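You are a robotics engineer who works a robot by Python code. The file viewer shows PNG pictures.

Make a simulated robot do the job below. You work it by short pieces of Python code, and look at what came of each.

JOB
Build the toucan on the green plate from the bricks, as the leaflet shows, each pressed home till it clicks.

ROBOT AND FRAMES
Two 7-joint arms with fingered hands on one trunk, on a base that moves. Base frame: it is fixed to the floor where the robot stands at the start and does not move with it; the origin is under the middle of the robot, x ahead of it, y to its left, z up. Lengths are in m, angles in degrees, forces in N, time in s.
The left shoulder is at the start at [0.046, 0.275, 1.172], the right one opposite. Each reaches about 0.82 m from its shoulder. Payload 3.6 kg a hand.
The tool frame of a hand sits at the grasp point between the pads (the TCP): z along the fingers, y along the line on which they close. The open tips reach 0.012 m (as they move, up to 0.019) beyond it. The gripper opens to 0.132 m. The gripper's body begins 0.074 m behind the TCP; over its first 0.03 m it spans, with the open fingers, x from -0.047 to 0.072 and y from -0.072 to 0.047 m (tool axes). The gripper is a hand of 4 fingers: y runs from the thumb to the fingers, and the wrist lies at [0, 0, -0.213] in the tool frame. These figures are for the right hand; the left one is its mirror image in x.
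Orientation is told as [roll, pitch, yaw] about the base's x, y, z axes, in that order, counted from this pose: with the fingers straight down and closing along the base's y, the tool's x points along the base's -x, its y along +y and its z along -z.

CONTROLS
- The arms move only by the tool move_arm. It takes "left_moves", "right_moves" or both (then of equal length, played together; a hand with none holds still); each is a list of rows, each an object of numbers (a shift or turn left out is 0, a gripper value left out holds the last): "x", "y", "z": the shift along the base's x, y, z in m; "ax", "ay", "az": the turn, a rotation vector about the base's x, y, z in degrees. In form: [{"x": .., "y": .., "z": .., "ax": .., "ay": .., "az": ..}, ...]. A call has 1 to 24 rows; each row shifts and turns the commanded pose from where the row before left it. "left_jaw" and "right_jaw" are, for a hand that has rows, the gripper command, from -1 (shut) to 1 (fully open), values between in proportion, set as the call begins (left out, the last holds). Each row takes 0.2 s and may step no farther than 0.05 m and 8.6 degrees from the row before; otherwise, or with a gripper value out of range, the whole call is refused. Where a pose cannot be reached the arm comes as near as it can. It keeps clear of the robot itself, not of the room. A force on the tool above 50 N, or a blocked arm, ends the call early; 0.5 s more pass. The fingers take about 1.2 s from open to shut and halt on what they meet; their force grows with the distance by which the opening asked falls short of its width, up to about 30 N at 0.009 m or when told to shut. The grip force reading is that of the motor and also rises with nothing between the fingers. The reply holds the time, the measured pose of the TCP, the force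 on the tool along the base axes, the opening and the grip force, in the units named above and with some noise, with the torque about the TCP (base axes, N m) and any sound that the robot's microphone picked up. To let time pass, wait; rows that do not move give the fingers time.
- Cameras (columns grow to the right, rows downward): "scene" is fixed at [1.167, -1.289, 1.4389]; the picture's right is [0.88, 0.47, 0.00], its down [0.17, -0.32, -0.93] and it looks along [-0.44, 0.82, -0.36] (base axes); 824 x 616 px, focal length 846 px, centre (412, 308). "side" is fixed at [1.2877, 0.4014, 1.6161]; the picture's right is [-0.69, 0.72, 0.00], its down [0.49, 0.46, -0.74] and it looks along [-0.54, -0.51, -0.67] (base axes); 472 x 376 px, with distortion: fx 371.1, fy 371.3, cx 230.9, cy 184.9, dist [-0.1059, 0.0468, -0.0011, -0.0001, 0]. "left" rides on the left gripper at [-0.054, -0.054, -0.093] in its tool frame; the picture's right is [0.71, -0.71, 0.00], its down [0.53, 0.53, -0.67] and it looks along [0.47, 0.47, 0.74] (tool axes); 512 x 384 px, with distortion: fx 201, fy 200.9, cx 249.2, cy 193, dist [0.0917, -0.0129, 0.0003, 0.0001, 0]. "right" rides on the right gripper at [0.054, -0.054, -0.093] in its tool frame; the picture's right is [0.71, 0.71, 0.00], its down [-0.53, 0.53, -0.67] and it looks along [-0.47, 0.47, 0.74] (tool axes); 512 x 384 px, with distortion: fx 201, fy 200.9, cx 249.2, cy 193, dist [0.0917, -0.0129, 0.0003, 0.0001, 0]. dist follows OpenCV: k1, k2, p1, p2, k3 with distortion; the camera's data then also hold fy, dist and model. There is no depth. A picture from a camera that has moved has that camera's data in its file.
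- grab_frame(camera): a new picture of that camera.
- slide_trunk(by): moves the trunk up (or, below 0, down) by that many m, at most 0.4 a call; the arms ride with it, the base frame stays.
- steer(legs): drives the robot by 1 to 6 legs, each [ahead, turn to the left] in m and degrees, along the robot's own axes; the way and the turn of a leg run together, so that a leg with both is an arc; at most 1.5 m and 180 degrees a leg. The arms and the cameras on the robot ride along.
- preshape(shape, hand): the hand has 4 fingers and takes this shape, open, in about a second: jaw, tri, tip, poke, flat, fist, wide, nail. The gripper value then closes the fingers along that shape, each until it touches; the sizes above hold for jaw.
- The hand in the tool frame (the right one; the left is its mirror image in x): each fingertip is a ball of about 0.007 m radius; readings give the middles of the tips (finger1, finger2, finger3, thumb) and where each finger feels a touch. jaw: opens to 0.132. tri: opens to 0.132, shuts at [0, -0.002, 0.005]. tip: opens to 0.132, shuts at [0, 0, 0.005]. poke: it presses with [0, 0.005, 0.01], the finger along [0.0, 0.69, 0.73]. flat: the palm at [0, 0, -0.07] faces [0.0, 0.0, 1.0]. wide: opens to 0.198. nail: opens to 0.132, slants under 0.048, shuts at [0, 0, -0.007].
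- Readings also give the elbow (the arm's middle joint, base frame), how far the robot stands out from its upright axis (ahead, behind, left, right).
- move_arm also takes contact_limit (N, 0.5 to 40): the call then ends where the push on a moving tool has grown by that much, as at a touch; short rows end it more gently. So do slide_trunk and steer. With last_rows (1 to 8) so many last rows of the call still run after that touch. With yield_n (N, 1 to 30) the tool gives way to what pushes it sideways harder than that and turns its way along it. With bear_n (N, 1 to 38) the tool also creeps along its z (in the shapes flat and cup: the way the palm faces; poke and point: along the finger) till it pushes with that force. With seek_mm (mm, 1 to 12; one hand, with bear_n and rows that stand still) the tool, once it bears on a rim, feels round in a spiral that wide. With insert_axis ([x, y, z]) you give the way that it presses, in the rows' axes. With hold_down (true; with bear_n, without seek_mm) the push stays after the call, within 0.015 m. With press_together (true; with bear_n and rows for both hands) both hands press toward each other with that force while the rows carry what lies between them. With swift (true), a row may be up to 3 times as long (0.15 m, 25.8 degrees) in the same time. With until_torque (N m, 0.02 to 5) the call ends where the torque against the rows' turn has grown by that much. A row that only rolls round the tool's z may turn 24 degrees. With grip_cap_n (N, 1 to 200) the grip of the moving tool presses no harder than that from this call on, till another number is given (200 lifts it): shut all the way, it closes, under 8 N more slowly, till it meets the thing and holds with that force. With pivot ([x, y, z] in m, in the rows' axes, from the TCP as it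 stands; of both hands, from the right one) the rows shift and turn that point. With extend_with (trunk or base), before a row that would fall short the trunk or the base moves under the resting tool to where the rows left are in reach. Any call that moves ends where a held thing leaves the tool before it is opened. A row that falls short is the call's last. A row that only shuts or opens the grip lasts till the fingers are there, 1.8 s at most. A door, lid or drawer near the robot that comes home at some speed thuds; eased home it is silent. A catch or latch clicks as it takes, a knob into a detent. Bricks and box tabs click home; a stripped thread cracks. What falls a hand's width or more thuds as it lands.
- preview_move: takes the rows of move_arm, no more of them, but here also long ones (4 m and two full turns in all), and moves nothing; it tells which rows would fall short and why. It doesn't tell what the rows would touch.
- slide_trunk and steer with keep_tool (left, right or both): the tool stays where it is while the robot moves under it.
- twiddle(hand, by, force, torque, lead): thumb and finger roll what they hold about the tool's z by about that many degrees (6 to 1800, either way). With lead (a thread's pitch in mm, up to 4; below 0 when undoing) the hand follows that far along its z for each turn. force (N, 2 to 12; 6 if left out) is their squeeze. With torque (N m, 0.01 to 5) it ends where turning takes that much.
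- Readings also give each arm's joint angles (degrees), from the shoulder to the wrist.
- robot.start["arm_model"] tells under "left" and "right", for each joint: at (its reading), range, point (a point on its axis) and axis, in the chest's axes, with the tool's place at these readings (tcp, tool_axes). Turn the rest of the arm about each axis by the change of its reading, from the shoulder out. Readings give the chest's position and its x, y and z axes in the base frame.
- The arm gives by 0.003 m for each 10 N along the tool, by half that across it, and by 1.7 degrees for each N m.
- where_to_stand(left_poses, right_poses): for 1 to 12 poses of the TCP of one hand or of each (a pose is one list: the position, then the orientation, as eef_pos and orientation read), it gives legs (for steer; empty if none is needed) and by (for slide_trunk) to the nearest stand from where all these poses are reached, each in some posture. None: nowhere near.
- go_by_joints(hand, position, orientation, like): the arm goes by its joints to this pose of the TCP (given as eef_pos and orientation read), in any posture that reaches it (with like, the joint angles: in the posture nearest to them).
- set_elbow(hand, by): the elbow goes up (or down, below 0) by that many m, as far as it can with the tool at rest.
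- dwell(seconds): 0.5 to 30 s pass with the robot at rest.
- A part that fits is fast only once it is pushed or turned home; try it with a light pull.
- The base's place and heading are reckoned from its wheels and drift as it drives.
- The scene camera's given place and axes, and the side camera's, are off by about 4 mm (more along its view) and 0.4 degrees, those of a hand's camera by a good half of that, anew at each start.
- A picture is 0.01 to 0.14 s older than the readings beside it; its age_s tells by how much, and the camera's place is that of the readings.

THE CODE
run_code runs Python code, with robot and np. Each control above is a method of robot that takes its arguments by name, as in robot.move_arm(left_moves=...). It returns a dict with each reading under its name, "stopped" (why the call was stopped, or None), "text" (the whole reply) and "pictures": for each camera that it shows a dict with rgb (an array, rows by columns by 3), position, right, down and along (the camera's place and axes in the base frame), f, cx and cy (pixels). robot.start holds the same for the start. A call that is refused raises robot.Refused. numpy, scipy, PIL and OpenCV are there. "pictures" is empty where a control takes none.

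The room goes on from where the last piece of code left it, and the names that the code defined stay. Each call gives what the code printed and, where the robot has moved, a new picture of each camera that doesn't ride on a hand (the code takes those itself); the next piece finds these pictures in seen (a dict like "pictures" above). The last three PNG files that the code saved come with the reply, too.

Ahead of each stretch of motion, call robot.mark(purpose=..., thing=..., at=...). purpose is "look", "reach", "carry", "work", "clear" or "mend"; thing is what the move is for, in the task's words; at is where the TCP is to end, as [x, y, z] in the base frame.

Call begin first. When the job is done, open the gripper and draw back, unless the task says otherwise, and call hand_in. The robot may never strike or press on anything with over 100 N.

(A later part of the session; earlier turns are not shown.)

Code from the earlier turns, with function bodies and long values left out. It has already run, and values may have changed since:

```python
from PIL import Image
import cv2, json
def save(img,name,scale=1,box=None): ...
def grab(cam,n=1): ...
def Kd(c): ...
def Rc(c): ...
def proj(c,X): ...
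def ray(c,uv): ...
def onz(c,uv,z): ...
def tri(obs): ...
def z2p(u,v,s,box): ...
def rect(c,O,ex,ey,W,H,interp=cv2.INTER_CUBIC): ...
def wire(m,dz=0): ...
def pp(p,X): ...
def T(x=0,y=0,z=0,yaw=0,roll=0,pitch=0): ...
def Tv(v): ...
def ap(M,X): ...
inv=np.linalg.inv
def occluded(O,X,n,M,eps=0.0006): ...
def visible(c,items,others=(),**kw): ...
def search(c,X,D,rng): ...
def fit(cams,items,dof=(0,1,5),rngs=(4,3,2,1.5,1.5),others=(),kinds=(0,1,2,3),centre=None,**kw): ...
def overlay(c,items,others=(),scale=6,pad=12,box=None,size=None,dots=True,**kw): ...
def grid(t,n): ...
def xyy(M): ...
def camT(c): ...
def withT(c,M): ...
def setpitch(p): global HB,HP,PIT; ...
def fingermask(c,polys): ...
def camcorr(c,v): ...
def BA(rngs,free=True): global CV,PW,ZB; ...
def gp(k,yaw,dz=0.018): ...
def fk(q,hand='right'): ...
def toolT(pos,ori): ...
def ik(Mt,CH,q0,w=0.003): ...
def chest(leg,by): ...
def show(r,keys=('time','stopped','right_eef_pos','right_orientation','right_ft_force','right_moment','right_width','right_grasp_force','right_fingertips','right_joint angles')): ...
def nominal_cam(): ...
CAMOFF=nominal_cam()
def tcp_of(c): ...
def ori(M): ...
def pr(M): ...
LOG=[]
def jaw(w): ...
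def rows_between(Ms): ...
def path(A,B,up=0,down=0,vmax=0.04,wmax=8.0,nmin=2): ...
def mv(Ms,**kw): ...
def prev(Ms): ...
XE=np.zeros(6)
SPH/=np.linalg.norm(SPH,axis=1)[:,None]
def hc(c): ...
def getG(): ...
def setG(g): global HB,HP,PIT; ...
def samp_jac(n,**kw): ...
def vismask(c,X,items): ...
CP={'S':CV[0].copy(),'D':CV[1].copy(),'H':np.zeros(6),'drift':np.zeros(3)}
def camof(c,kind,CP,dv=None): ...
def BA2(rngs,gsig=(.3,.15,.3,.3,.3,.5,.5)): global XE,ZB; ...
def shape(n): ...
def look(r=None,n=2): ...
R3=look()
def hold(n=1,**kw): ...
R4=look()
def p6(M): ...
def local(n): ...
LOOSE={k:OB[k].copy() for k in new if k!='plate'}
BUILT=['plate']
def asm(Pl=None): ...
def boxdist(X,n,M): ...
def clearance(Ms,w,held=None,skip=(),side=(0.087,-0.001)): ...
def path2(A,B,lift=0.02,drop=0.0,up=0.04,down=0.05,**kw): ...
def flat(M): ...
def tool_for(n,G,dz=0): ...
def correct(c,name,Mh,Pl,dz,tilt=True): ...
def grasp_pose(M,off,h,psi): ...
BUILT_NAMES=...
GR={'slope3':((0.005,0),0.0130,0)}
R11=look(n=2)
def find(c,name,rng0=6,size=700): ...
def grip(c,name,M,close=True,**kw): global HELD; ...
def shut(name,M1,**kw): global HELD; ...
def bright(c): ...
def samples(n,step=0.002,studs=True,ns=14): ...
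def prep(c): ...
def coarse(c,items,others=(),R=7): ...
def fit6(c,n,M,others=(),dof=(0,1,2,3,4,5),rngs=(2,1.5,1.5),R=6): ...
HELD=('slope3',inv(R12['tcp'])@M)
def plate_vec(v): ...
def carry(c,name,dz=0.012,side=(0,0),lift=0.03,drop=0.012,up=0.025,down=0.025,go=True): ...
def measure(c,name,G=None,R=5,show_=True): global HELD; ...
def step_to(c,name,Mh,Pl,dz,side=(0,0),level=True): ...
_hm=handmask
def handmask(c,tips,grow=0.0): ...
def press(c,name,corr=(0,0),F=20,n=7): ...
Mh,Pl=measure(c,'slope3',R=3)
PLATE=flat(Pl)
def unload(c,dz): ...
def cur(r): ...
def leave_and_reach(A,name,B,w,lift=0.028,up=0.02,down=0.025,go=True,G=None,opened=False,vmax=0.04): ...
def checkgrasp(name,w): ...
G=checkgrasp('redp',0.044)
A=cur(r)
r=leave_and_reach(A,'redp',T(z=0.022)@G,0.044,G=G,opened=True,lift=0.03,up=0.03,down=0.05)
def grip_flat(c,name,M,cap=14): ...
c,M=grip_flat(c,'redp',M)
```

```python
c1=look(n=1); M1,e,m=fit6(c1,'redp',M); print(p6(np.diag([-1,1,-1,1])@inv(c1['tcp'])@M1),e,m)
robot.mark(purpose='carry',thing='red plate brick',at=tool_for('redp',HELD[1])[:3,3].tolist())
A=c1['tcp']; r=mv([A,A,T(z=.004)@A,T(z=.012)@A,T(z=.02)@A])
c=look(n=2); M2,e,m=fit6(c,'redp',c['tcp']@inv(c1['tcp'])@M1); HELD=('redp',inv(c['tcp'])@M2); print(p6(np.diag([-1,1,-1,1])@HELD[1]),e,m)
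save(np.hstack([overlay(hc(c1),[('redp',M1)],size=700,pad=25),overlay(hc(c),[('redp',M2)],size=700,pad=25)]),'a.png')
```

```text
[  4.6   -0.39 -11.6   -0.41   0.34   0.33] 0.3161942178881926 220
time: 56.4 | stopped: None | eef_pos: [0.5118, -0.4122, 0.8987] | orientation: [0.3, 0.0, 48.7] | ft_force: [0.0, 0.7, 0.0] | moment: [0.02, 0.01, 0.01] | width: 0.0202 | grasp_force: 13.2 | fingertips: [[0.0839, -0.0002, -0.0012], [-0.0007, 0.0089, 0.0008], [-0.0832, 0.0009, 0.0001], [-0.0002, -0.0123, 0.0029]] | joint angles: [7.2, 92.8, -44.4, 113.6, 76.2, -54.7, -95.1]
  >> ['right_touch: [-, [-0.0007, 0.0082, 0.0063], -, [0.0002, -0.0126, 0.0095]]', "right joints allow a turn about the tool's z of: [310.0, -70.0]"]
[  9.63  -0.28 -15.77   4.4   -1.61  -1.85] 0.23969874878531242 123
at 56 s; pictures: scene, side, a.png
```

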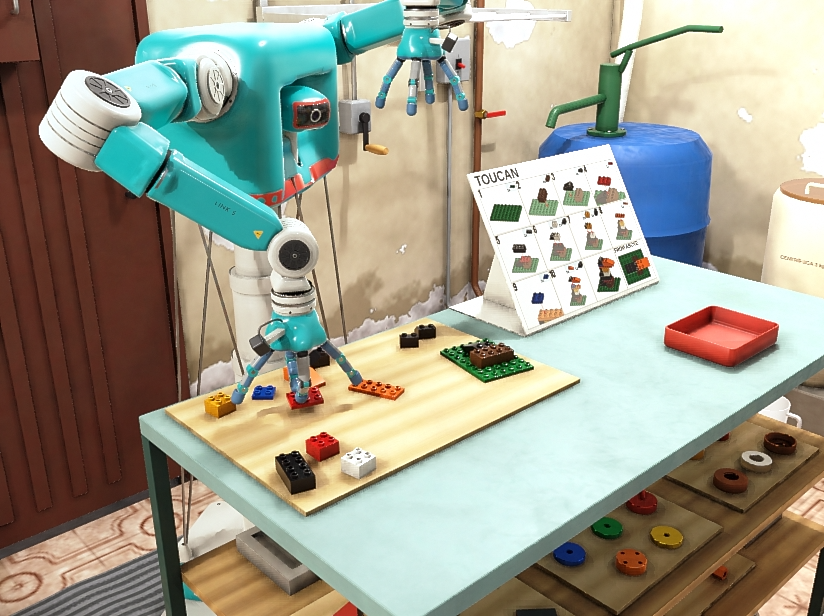

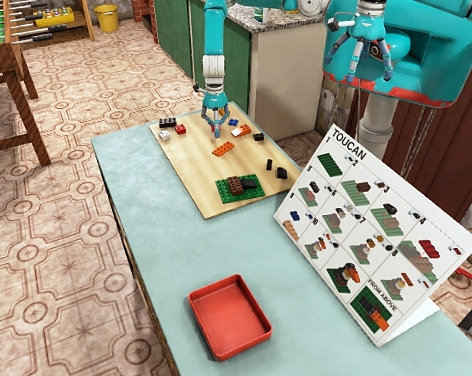

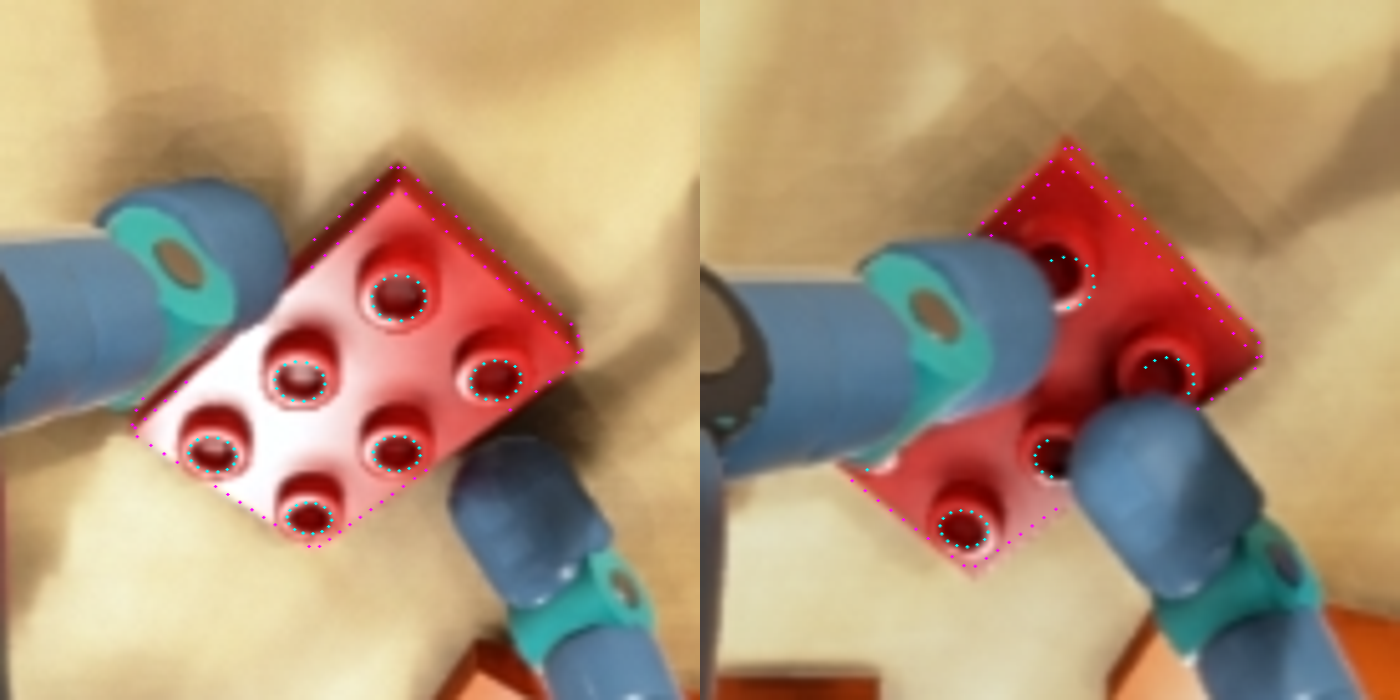

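```python
c=look(n=2); Sx=prep(grab('scene',2))
best=[]
for roll in(-15,-8,0,8):
    for z in(-.015,-.018):
        M0=c['tcp']@np.diag([-1,1,-1,1])@T(.007,-.001,z,0,roll,0)
        M2,e,m=fit6(c,'redp',M0,rngs=(3,2,1.5,1.5),R=8); best.append((m,e,M2)); print(p6(np.diag([-1,1,-1,1])@inv(c['tcp'])@M2),round(e,2),m)
M2=max(best,key=lambda b:b[0])[2]
save(np.hstack([overlay(hc(c),[('redp',M2)],size=700,pad=25),overlay(camcorr(Sx,CP['S']),[('redp',M2)],size=700,pad=15)]),'a.png')
```

```text
[ 10.02  -1.49 -16.77  -6.23  -2.51  -4.37] 0.46 114
[  9.99  -1.58 -16.7   -6.52  -2.57  -4.44] 0.49 113
[ 10.09  -1.34 -16.73  -5.67  -2.97  -4.16] 0.53 114
[ 10.45  -0.74 -17.65  -4.45  -3.05  -3.72] 0.52 114
[  9.13  -0.72 -14.99   9.68  -0.58   0.07] 0.18 127
[  8.88  -1.33 -14.62   8.3    0.01  -0.48] 0.25 126
[  9.43  -0.1  -15.45  10.97  -1.19   0.41] 0.2 142
[  9.43  -0.1  -15.45  10.97  -1.19   0.41] 0.2 142
at 56 s; pictures: a.png
```

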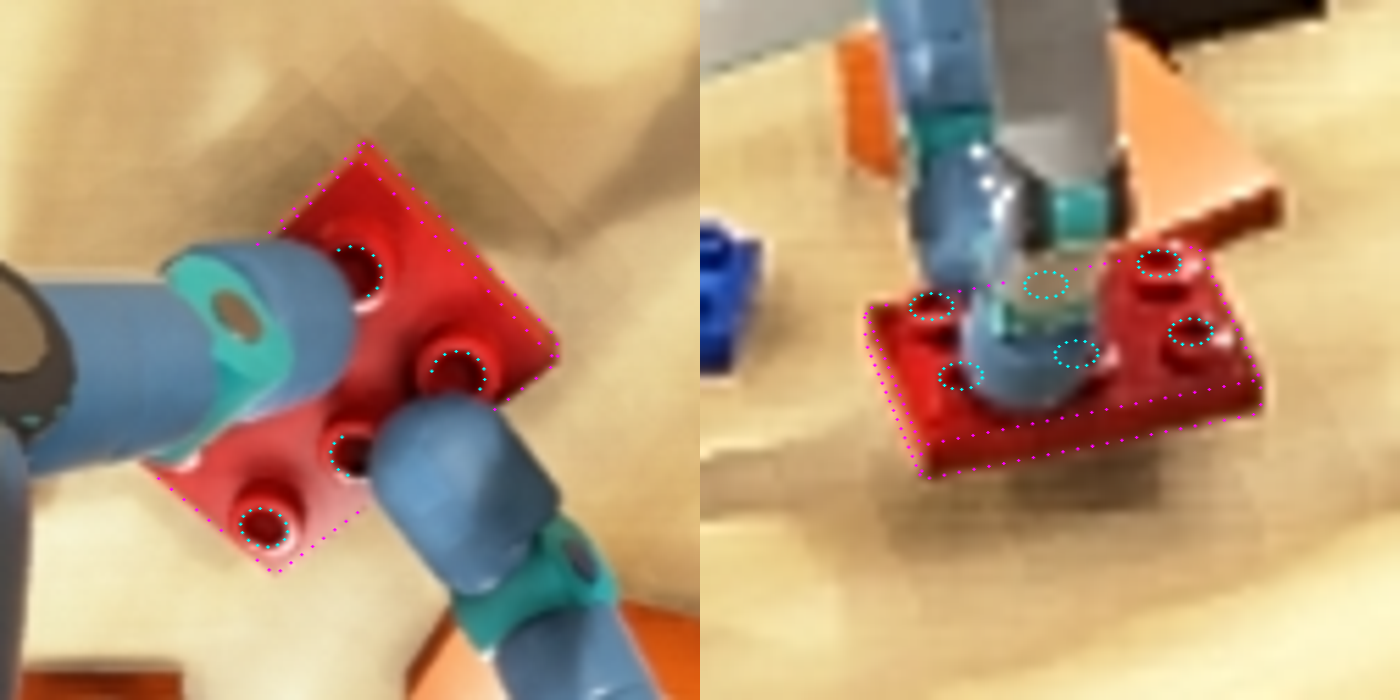

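```python
robot.mark(purpose='mend',thing='red plate brick',at=(T(z=-.014)@c['tcp'])[:3,3].tolist())
A=c['tcp']; r=mv([A]+[T(z=-z)@A for z in(.004,.008,.011,.0135,.0145)],contact_limit=2.5)
r=hold(3,right_jaw=jaw(0.044))
c=look(n=2); LOOSE['redp']=flat(M2); LOOSE['redp'][2,3]=0.8685; M=find(c,'redp')
```

```text
time: 57.9 | stopped: stopped in row 5 (right hand): the force on the tool changed by as much as was asked; the commanded pose now lies on the row's line, as far along as the tool got | eef_pos: [0.5097, -0.4121, 0.8884] | orientation: [0.2, 0.0, 48.7] | ft_force: [0.0, 0.9, 1.1] | moment: [0.0, -0.02, 0.0] | width: 0.0184 | grasp_force: 14.0 | fingertips: [[0.076, 0.0004, 0.0044], [0.0006, 0.0079, 0.001], [-0.0765, 0.0003, 0.0041], [0.0001, -0.0109, 0.0028]] | joint angles: [7.0, 91.1, -45.1, 112.5, 74.6, -54.4, -94.9]
  >> ['right_touch: [-, [-0.0007, 0.0068, 0.0056], -, [0.0007, -0.012, 0.0109]]', "right joints allow a turn about the tool's z of: [310.0, -80.0]", "stopped in row 5 (right hand): the force on the tool changed by as much as was asked; the commanded pose now lies on the row's line, as far along as the tool got"]
time: 59.2 | stopped: None | eef_pos: [0.5104, -0.4111, 0.8884] | orientation: [0.3, 0.0, 48.7] | ft_force: [0.1, 0.0, 0.1] | moment: [-0.01, -0.02, 0.0] | width: 0.0433 | grasp_force: 0.1 | fingertips: [[0.0954, 0.0, -0.0101], [0.0, 0.0291, 0.0055], [-0.0953, 0.0005, -0.0094], [-0.0002, -0.0292, 0.0047]] | joint angles: [7.0, 91.0, -45.1, 112.6, 74.5, -54.5, -94.8]
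  >> ['right_mean force: [0.15, -0.07, 0.4]', "right joints allow a turn about the tool's z of: [310.0, -80.0]"]
was [ 516.64 -404.91  868.5     0.      0.     49.13] 
3dof [ 515.12 -404.32  869.37    0.      0.     48.08] 0.3 277 
4dof [ 515.14 -404.55  869.8     0.      0.     48.09] 0.32 275
at 59 s; pictures: scene, side, a.png
```

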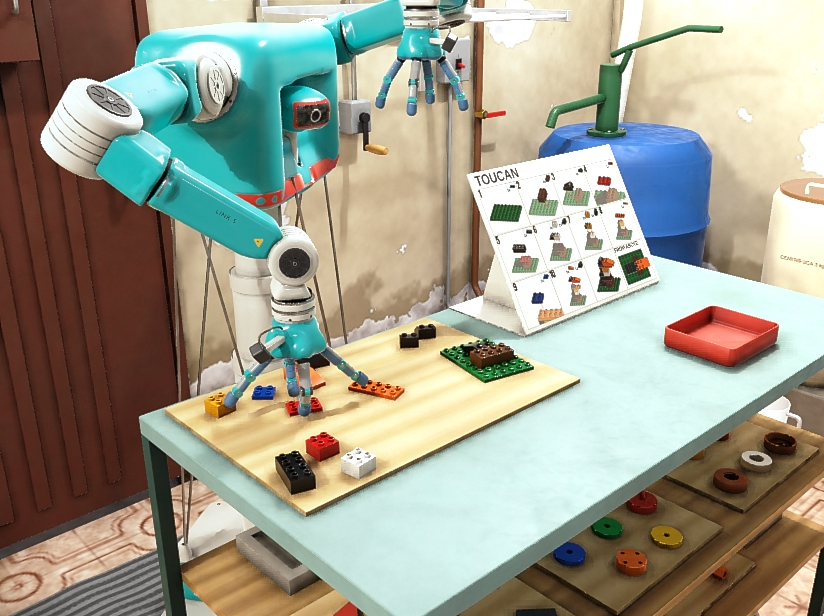

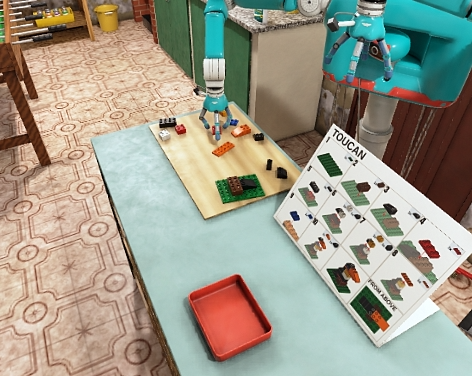

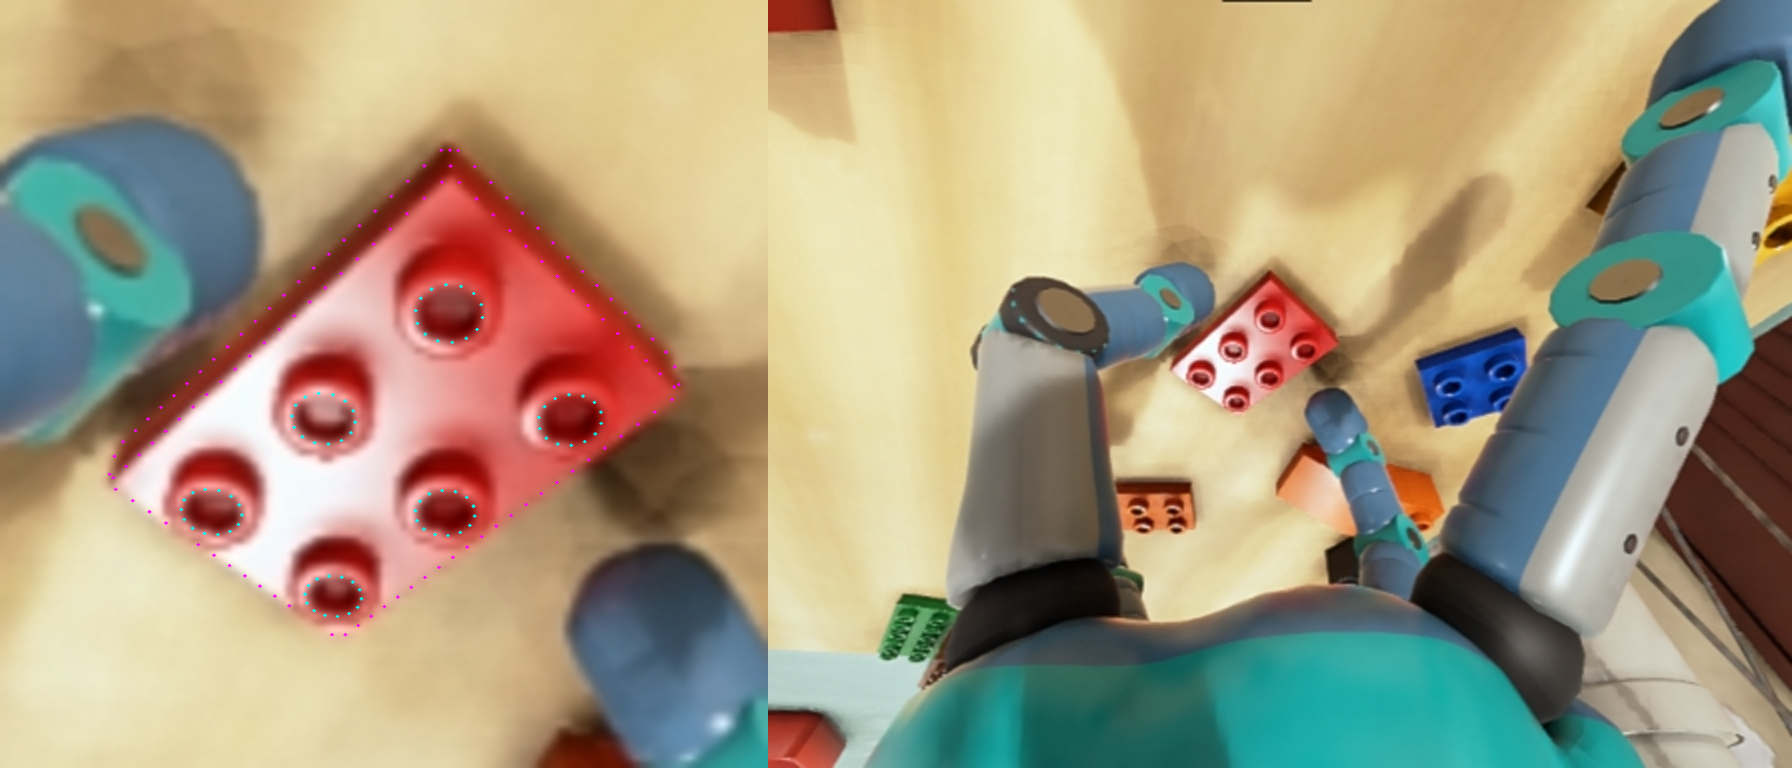

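```python
def shut_flat(name,M1,cap=10,F=4,n=8):
    global HELD
    r=hold(n,right_jaw=-1,bear_n=F,insert_axis=[0,0,-1],grip_cap_n=cap); c2=look(n=2); M2,e,m=fit6(c2,name,M1)
    HELD=(name,inv(c2['tcp'])@M2); print('in hand',p6(np.diag([-1,1,-1,1])@HELD[1]),round(e,2),m)
    save(overlay(hc(c2),[(name,M2)],size=700,pad=25),'a.png'); LOOSE.pop(name,None)
    return c2,M2
def grip_flat(c,name,M,cap=10,F=4):
    G=grasp_pose(M,*GR[name]); A=c['tcp']; oa=ori(A); og=ori(G); G=toolT(G[:3,3]+[0,0,-0.0005],[0,0,oa[2]+(og[2]-oa[2]+180)%360-180])
    r=mv(path(A,G,down=min(0.012,(A[2,3]-G[2,3])*.6),vmax=0.012,nmin=3))
    r=hold(3,bear_n=F,insert_axis=[0,0,-1])
    c1=look(n=1); M1,e,m=fit6(c1,name,M,dof=(0,1,2,5)); rel=p6(inv(grasp_pose(M1,*GR[name]))@c1['tcp']); print('tool vs wanted (tool axes)',rel,round(e,2),m)
    if np.abs(rel[:2]).max()<2.5 and e<.5 and r['right_ft_force'][2]>1: return shut_flat(name,M1,cap,F)
    return c1,M1
GR['redp']=((-0.005,0),0.007,0)
c,M=grip_flat(c,'redp',M)
```

```text
time: 60.3 | stopped: None | eef_pos: [0.5104, -0.4092, 0.8809] | orientation: [-0.3, -0.1, 48.2] | ft_force: [0.3, 0.9, 1.8] | moment: [0.03, 0.0, 0.02] | width: 0.0435 | grasp_force: 0.1 | fingertips: [[0.0954, 0.0, -0.0101], [-0.0004, 0.0296, 0.0052], [-0.0953, 0.0005, -0.0094], [-0.0002, -0.0292, 0.0047]] | joint angles: [7.1, 89.6, -45.5, 112.0, 72.7, -54.5, -93.4]
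  >> ['right_touch: [-, [-0.0007, 0.0282, 0.013], -, -]', "right joints allow a turn about the tool's z of: [310.0, -80.0]"]
time: 61.0 | stopped: None | eef_pos: [0.5105, -0.4091, 0.8807] | orientation: [-0.2, 0.0, 48.2] | ft_force: [-1.3, 0.5, 4.5] | moment: [0.03, 0.1, 0.0] | width: 0.0439 | grasp_force: 0.1 | fingertips: [[0.0954, 0.0, -0.0101], [-0.0004, 0.0296, 0.0052], [-0.0953, 0.0005, -0.0094], [-0.0002, -0.0292, 0.0047]] | joint angles: [7.2, 89.5, -45.5, 111.9, 72.8, -54.6, -93.6]
  >> ['right_mean force: [-1.02, -0.17, 3.73]', 'right_touch: [-, [0.0, 0.0283, 0.0123], -, [-0.0002, -0.0314, 0.013]]', "right joints allow a turn about the tool's z of: [310.0, -80.0]"]
tool vs wanted (tool axes) [ 0.09 -0.81  1.02  0.24  0.01  0.02] 0.24 268
time: 63.1 | stopped: None | eef_pos: [0.5116, -0.4099, 0.8831] | orientation: [-0.3, -0.1, 48.2] | ft_force: [-0.8, 1.0, 3.4] | moment: [0.0, 0.04, 0.05] | width: 0.0278 | grasp_force: 10.0 | fingertips: [[0.0818, -0.0002, 0.0018], [0.0014, 0.0164, 0.0038], [-0.0843, 0.0002, -0.0003], [0.0002, -0.0148, 0.0027]] | joint angles: [7.2, 89.9, -45.3, 112.2, 72.8, -54.5, -93.4]
  >> ['right_mean force: [-0.22, 0.03, 5.04]', 'right_touch: [-, [-0.0024, 0.0152, 0.0097], -, [-0.0009, -0.0148, 0.0101]]', "right joints allow a turn about the tool's z of: [310.0, -80.0]"]
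in hand [  4.41   0.21 -13.62   0.17   0.83  -0.01] 0.19 168
at 63 s; pictures: scene, side, a.png
```

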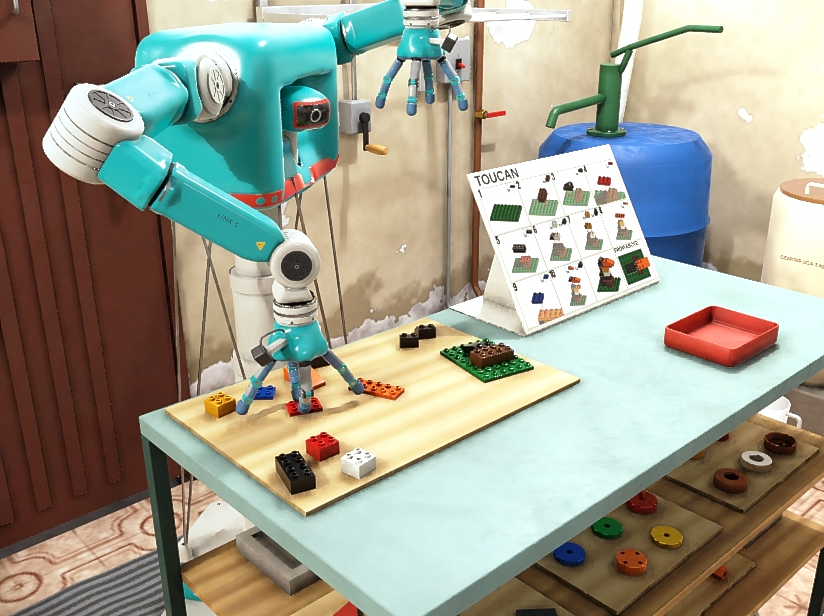

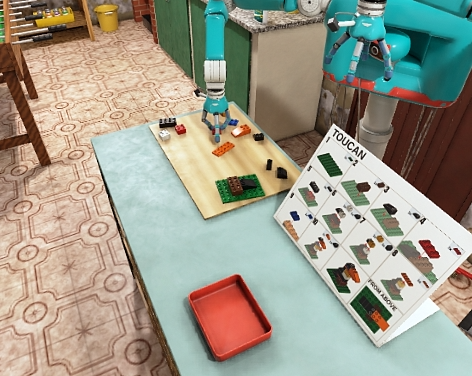

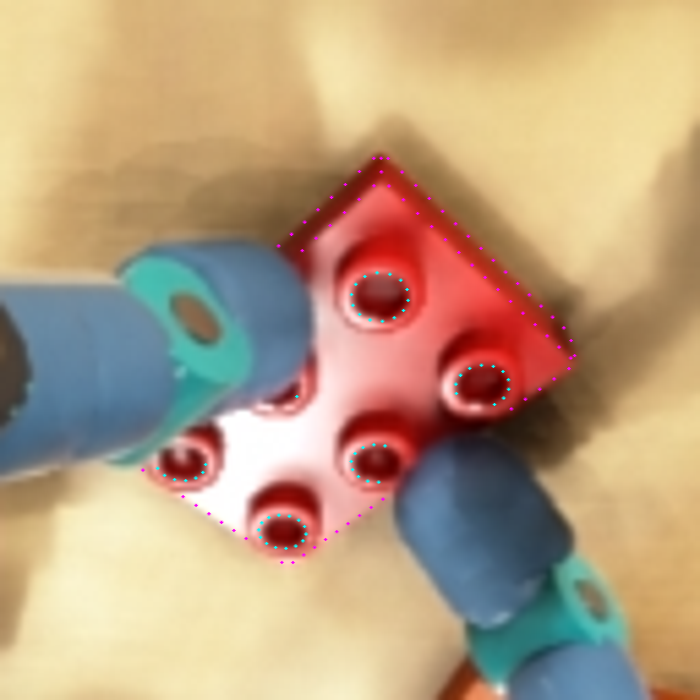

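```python
def balls(c,box=(190,110,320,240),scale=6,rad=.007):
    cc=withT(c,CAMOFF@Tv(np.r_[XE[:3]*1e-3,np.radians(XE[3:])]))
    im=np.array(Image.fromarray(np.clip(bright(c)['rgb'],0,255).astype(np.uint8)).crop(box).resize(((box[2]-box[0])*scale,(box[3]-box[1])*scale),Image.BICUBIC))
    for t in (c['tips'][1],c['tips'][3]):
        uv=(proj(cc,np.array(t)+SPH*rad)+.5-box[:2])*scale; cv2.polylines(im,[cv2.convexHull(uv.astype(np.int32))],True,(255,255,0),1)
    return im
save(np.hstack([balls(c),balls(R4)]),'a.png'); save(np.hstack([balls(R3),balls(R11)]),'b.png')
Sx=prep(grab('scene',3)); Dx=prep(grab('side',2))
save(np.hstack([overlay(bright(camcorr(Sx,CP['S'])),[('redp',M)],size=800,pad=15,dots=False),overlay(camcorr(Dx,CP['D']),[('redp',M)],size=800,pad=10,dots=False)]),'c.png')
```

```text
at 63 s; pictures: a.png, b.png, c.png
```

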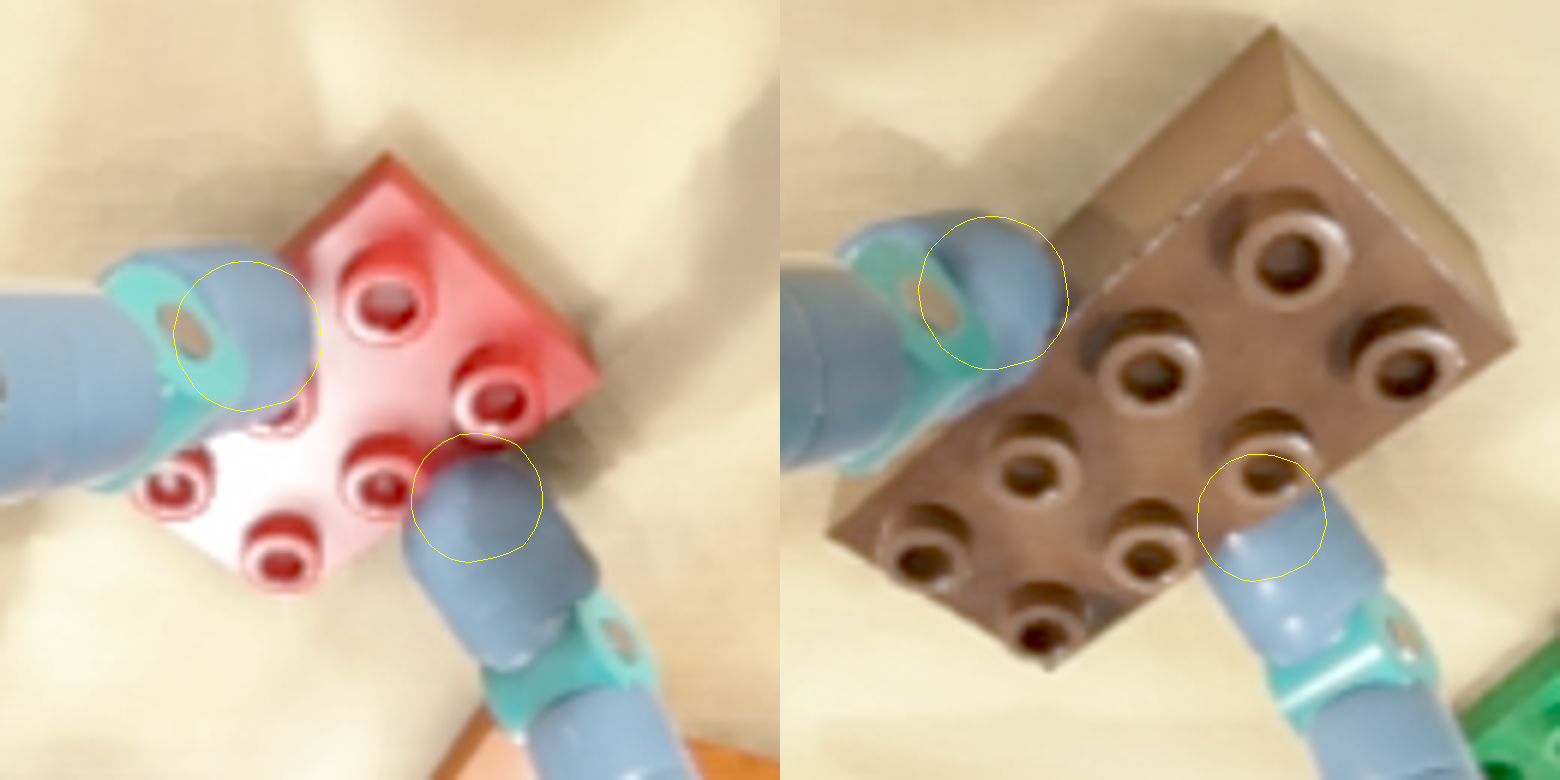

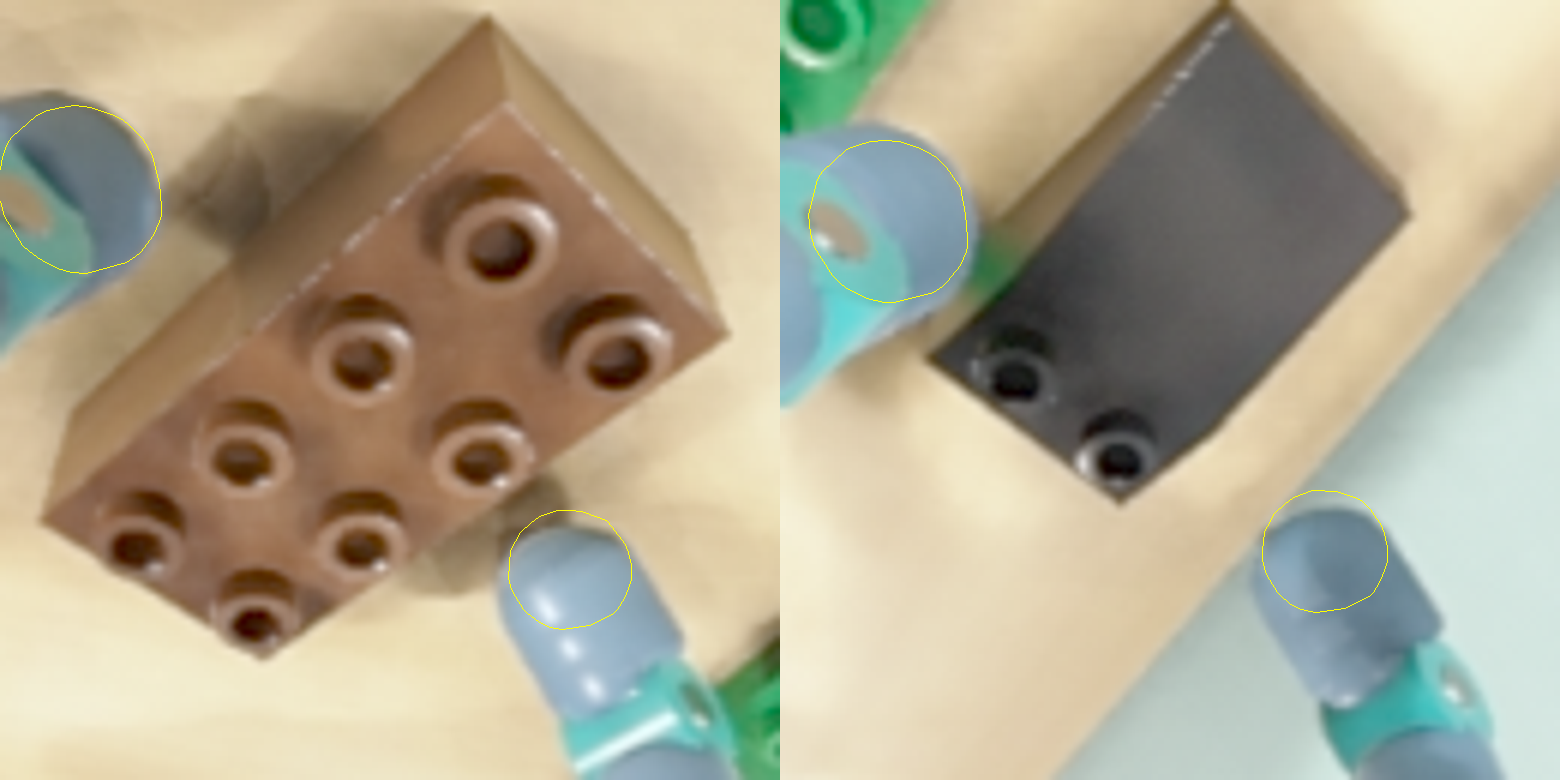

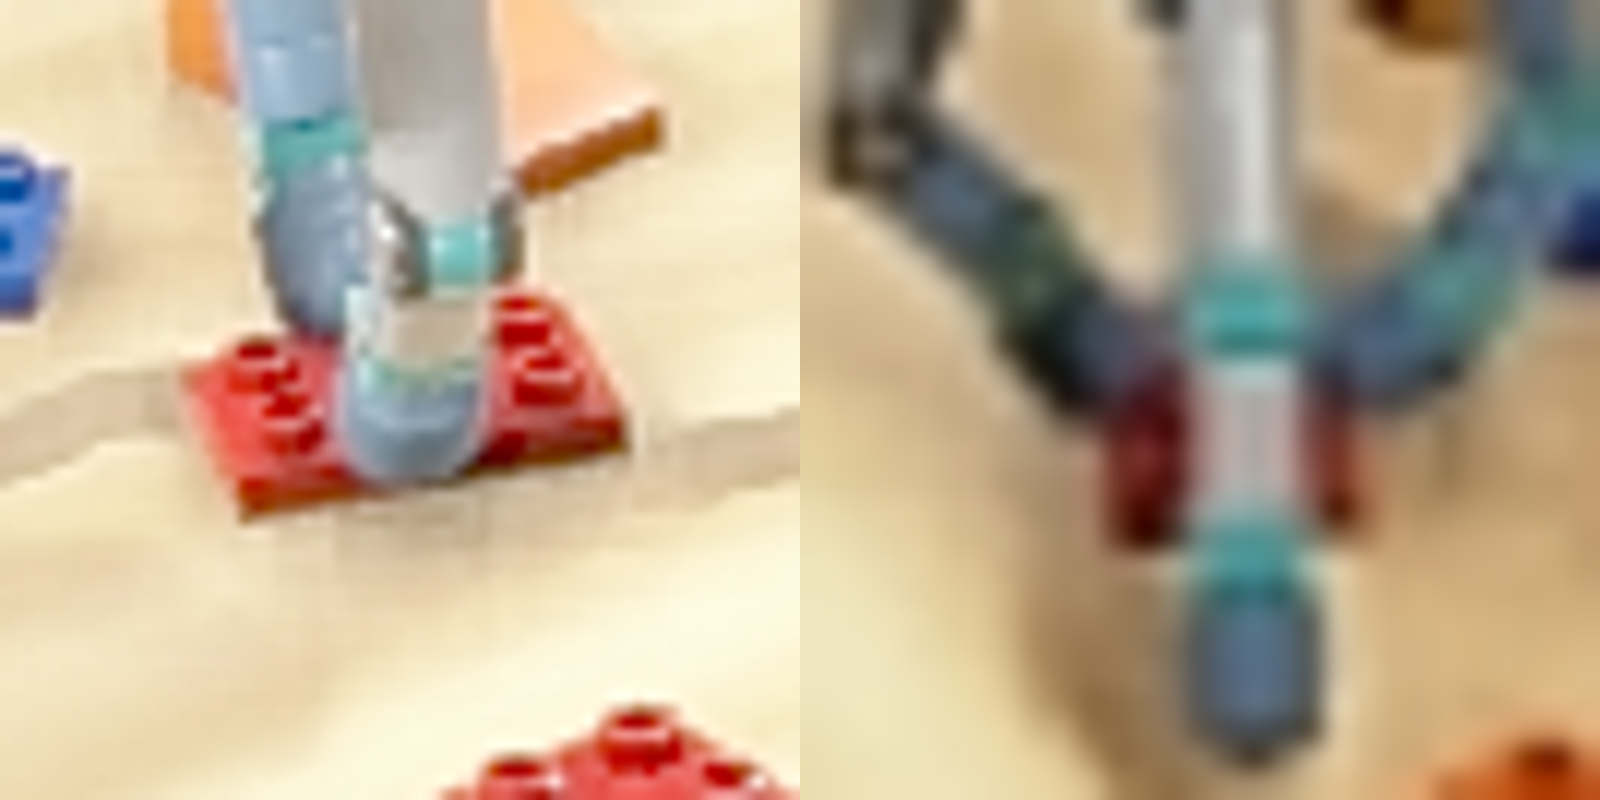

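```python
LOOSE['redp']=flat(M); LOOSE['redp'][2,3]=0.869
robot.mark(purpose='mend',thing='red plate brick',at=(T(z=.022)@c['tcp'])[:3,3].tolist())
r=hold(2,right_jaw=jaw(0.046))
A=cur(r); r=mv([A,T(z=.012)@A,T(z=.026)@A])
r=robot.preshape(shape='nail',hand='right'); LOG.append(r); show(r)
A=cur(r); r=mv([A,A,A,A,A,T(z=-.004)@A],right_jaw=jaw(0.042))
c=look(n=2); M=find(c,'redp')
Dx=prep(grab('side',2)); save(overlay(bright(camcorr(Dx,CP['D'])),[('redp',M)],size=800,pad=25,dots=False),'c.png')
```

```text
time: 64.7 | stopped: None | eef_pos: [0.5129, -0.4086, 0.8825] | orientation: [-0.3, -0.1, 48.1] | ft_force: [0.1, 0.2, -0.1] | moment: [0.02, 0.0, -0.02] | width: 0.0481 | grasp_force: 0.1 | fingertips: [[0.0962, 0.0001, -0.0092], [0.0, 0.0301, 0.0054], [-0.0965, -0.0002, -0.0104], [0.0002, -0.0299, 0.0043]] | joint angles: [7.2, 89.7, -45.4, 112.1, 72.7, -54.6, -93.3]
  >> ['right_mean force: [-0.36, -0.08, 1.04]', "right joints allow a turn about the tool's z of: [310.0, -80.0]"]
time: 65.6 | stopped: None | eef_pos: [0.5121, -0.4107, 0.9076] | orientation: [-0.3, -0.1, 48.1] | ft_force: [-0.2, -0.7, -0.2] | moment: [0.03, 0.0, -0.02] | width: 0.0481 | grasp_force: 0.0 | fingertips: [[0.0957, 0.0, -0.011], [0.0, 0.0301, 0.0054], [-0.0965, -0.0002, -0.0104], [0.0002, -0.0299, 0.0043]] | joint angles: [7.3, 93.9, -43.8, 115.2, 76.1, -54.9, -93.3]
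  >> ["right joints allow a turn about the tool's z of: [270.0, -80.0]"]
time: 66.5 | stopped: None | eef_pos: [0.512, -0.4109, 0.9073] | orientation: [-0.3, -0.1, 48.1] | ft_force: [-0.2, 0.0, 0.4] | moment: [-0.03, -0.01, 0.02] | width: 0.1247 | grasp_force: 0.0 | fingertips: [[0.0957, 0.0, -0.011], [0.001, 0.0725, 0.0044], [-0.0965, -0.0002, -0.0104], [0.0002, -0.0723, 0.0049]] | joint angles: [7.3, 93.9, -43.8, 115.1, 76.1, -54.9, -93.4]
time: 70.0 | stopped: None | eef_pos: [0.5116, -0.4081, 0.903] | orientation: [-0.3, -0.1, 48.2] | ft_force: [1.0, 0.1, -0.4] | moment: [0.03, 0.0, 0.04] | width: 0.0391 | grasp_force: 0.1 | fingertips: [[0.0957, 0.0, -0.011], [0.0006, 0.0269, -0.0072], [-0.0929, 0.0002, -0.0075], [-0.0004, -0.0269, -0.0071]] | joint angles: [7.3, 93.2, -44.1, 114.8, 75.3, -54.9, -93.1]
  >> ["right joints allow a turn about the tool's z of: [270.0, -80.0]"]
was [ 516.22 -405.43  869.      0.      0.     48.16] 
3dof [ 516.68 -406.41  868.37    0.      0.     47.89] 0.26 220 
4dof [ 516.68 -406.33  868.2     0.      0.     47.9 ] 0.26 219
at 70 s; pictures: scene, side, a.png, c.png
```

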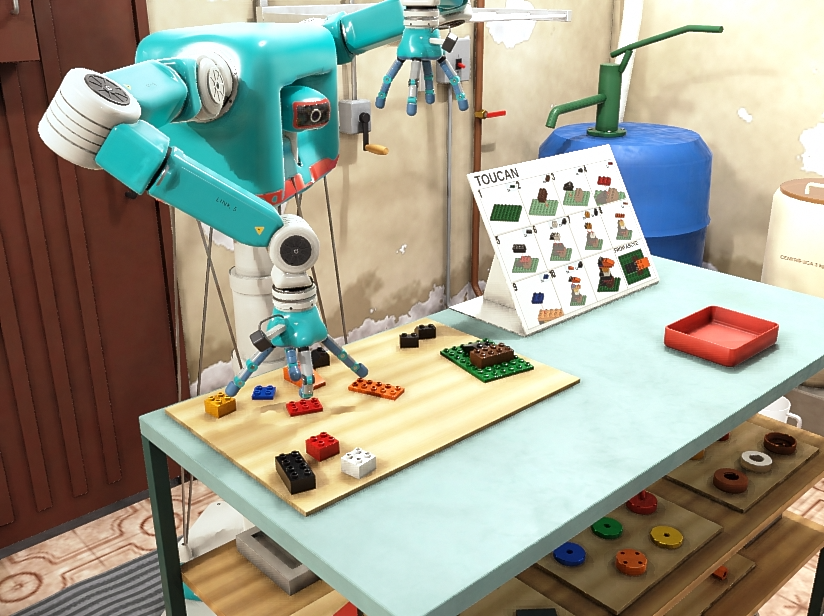

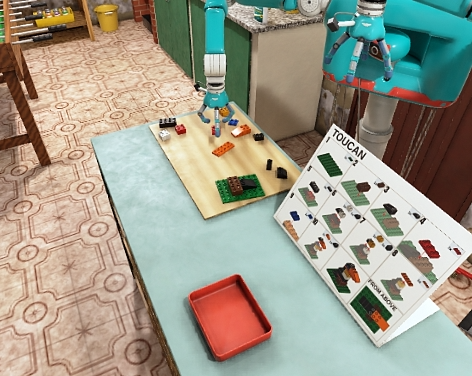

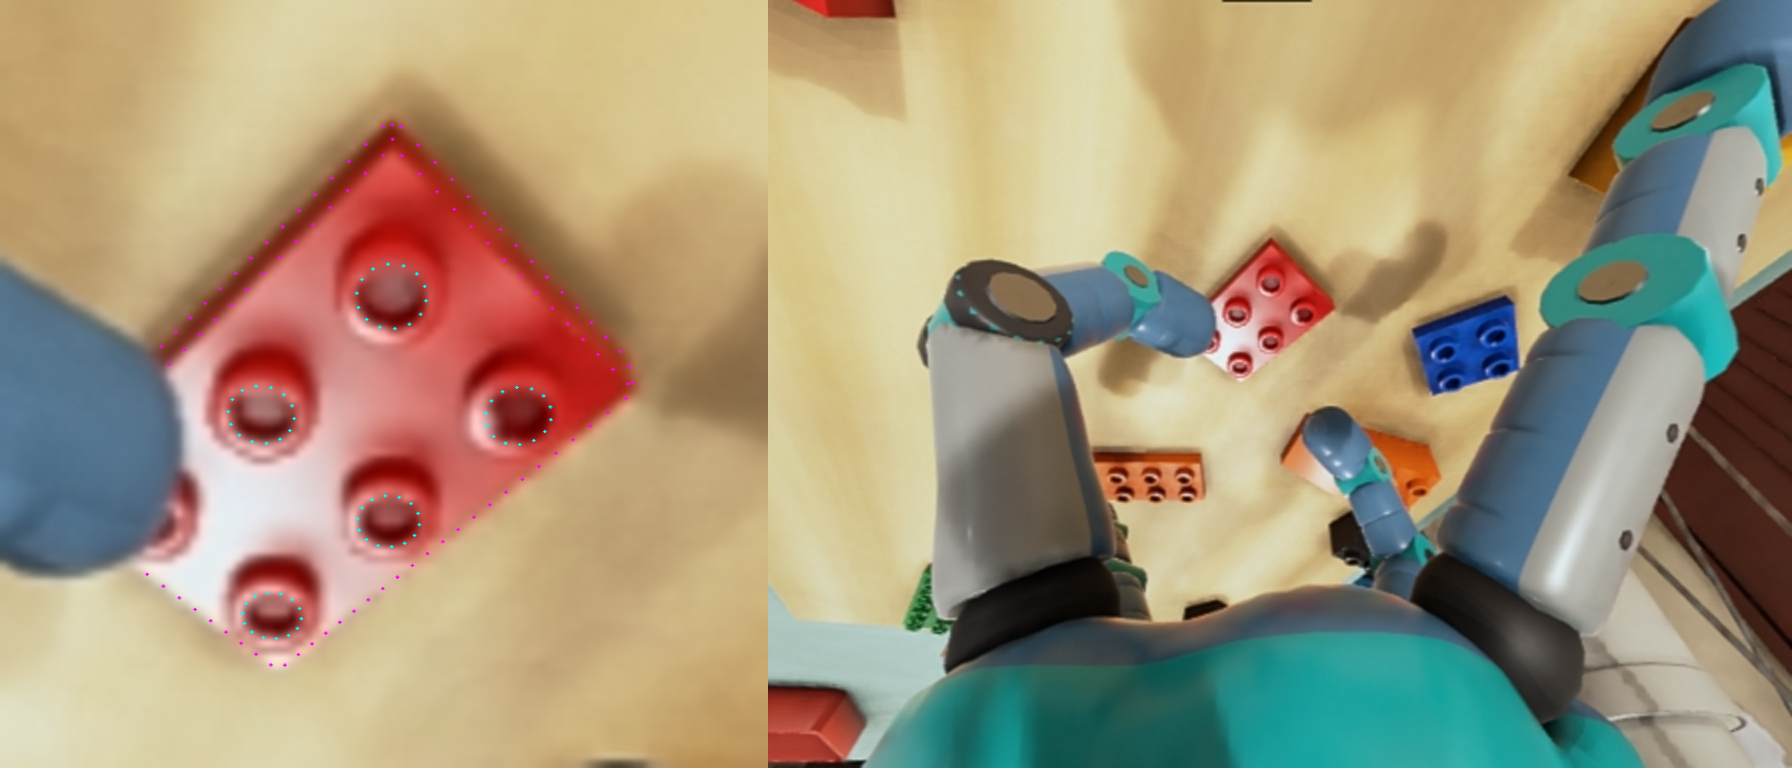

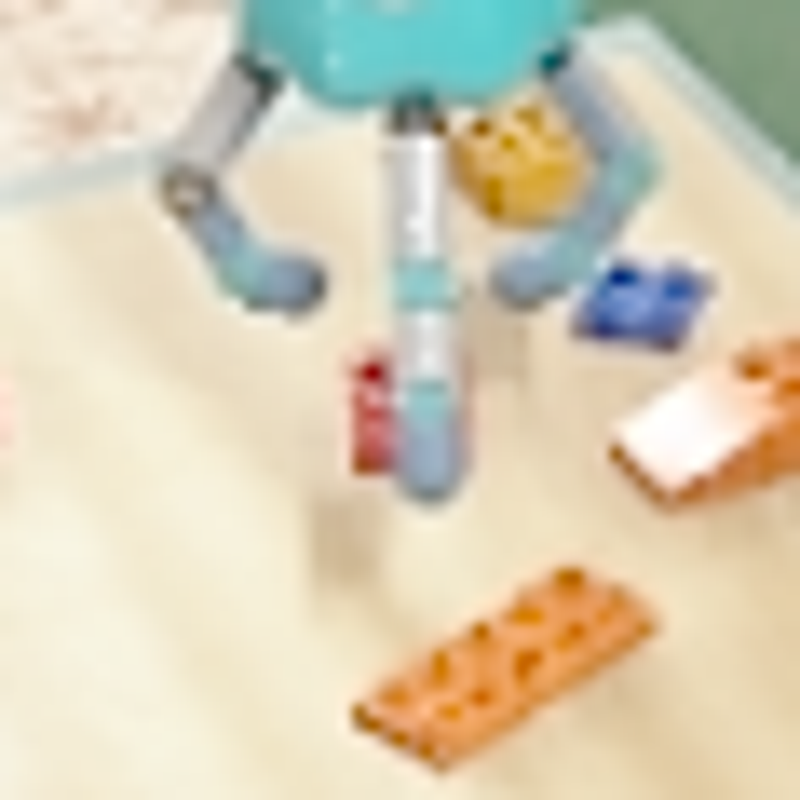

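```python
_hm2=handmask
def handmask(c,tips,grow=0.0):
    if tips[1][2]>-0.002 or tips[3][2]>-0.002: return _hm2(c,tips,grow)
    m=_hm(c,[tips[0],[0,.046,-.013],tips[2],[0,-.046,-.013]],grow).astype(np.uint8)
    cc=withT(c,CAMOFF@Tv(np.r_[XE[:3]*1e-3,np.radians(XE[3:])]))
    for t,sg in((tips[3],-1),(tips[1],1)):
        t=np.array(t); ch=[t,t+[0,sg*.017,-.005],np.array([0,sg*.056,-.04])]
        for a,b in zip(ch[:-1],ch[1:]):
            for u in np.linspace(0,1,8):
                uv=proj(cc,a+(b-a)*u+SPH*.0088); cv2.fillConvexPoly(m,cv2.convexHull(uv.astype(np.int32)),1)
    return m>0
GR['redp']=((-0.011,0),-0.0058+0.002,0)
robot.mark(purpose='mend',thing='red plate brick',at=grasp_pose(M,*GR['redp'])[:3,3].tolist())
def stand_on(c,name,M,F=3):
    G=grasp_pose(M,*GR[name]); A=c['tcp']; oa=ori(A); og=ori(G); G=toolT(G[:3,3],[0,0,oa[2]+(og[2]-oa[2]+180)%360-180])
    r=mv(path(A,G,down=min(0.02,(A[2,3]-G[2,3])*.6),vmax=0.012,nmin=3))
    r=hold(3,bear_n=F,insert_axis=[0,0,-1])
    c1=look(n=1); M1,e,m=fit6(c1,name,M,dof=(0,1,2,5)); rel=p6(inv(grasp_pose(M1,*GR[name]))@c1['tcp']); print('tool vs wanted (tool axes)',rel,round(e,2),m)
    save(overlay(hc(c1),[(name,M1)],size=700,pad=25),'b.png')
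    return c1,M1,rel,e
c,M,rel,e=stand_on(c,'redp',M)
```

```text
time: 71.1 | stopped: None | eef_pos: [0.5082, -0.4145, 0.8697] | orientation: [0.2, -0.2, 48.2] | ft_force: [0.3, -0.4, -0.1] | moment: [0.01, 0.01, -0.04] | width: 0.041 | grasp_force: 0.0 | fingertips: [[0.0957, 0.0, -0.011], [0.0006, 0.0269, -0.0072], [-0.0915, 0.0, -0.0059], [-0.0004, -0.0269, -0.0071]] | joint angles: [6.2, 88.8, -46.0, 110.4, 72.7, -53.1, -94.8]
  >> ["right joints allow a turn about the tool's z of: [320.0, -80.0]"]
time: 71.9 | stopped: None | eef_pos: [0.5081, -0.4143, 0.8679] | orientation: [0.1, -0.2, 48.2] | ft_force: [0.9, -0.1, 0.7] | moment: [-0.01, -0.01, -0.02] | width: 0.0411 | grasp_force: 0.1 | fingertips: [[0.0957, 0.0, -0.011], [0.0006, 0.0269, -0.0072], [-0.0915, 0.0, -0.0059], [-0.0004, -0.0269, -0.0071]] | joint angles: [6.2, 88.4, -46.1, 110.1, 72.3, -53.0, -94.8]
  >> ['right_mean force: [-0.17, -0.2, 0.26]', 'right_touch: [-, [0.0007, 0.0227, 0.0001], [-0.0914, 0.0005, 0.0005], [0.0004, -0.028, 0.0004]]', "right joints allow a turn about the tool's z of: [330.0, -80.0]"]
tool vs wanted (tool axes) [ 0.69 -0.05  3.36 -0.18 -0.26 -0.  ] 0.23 246
at 72 s; pictures: scene, side, b.png
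```

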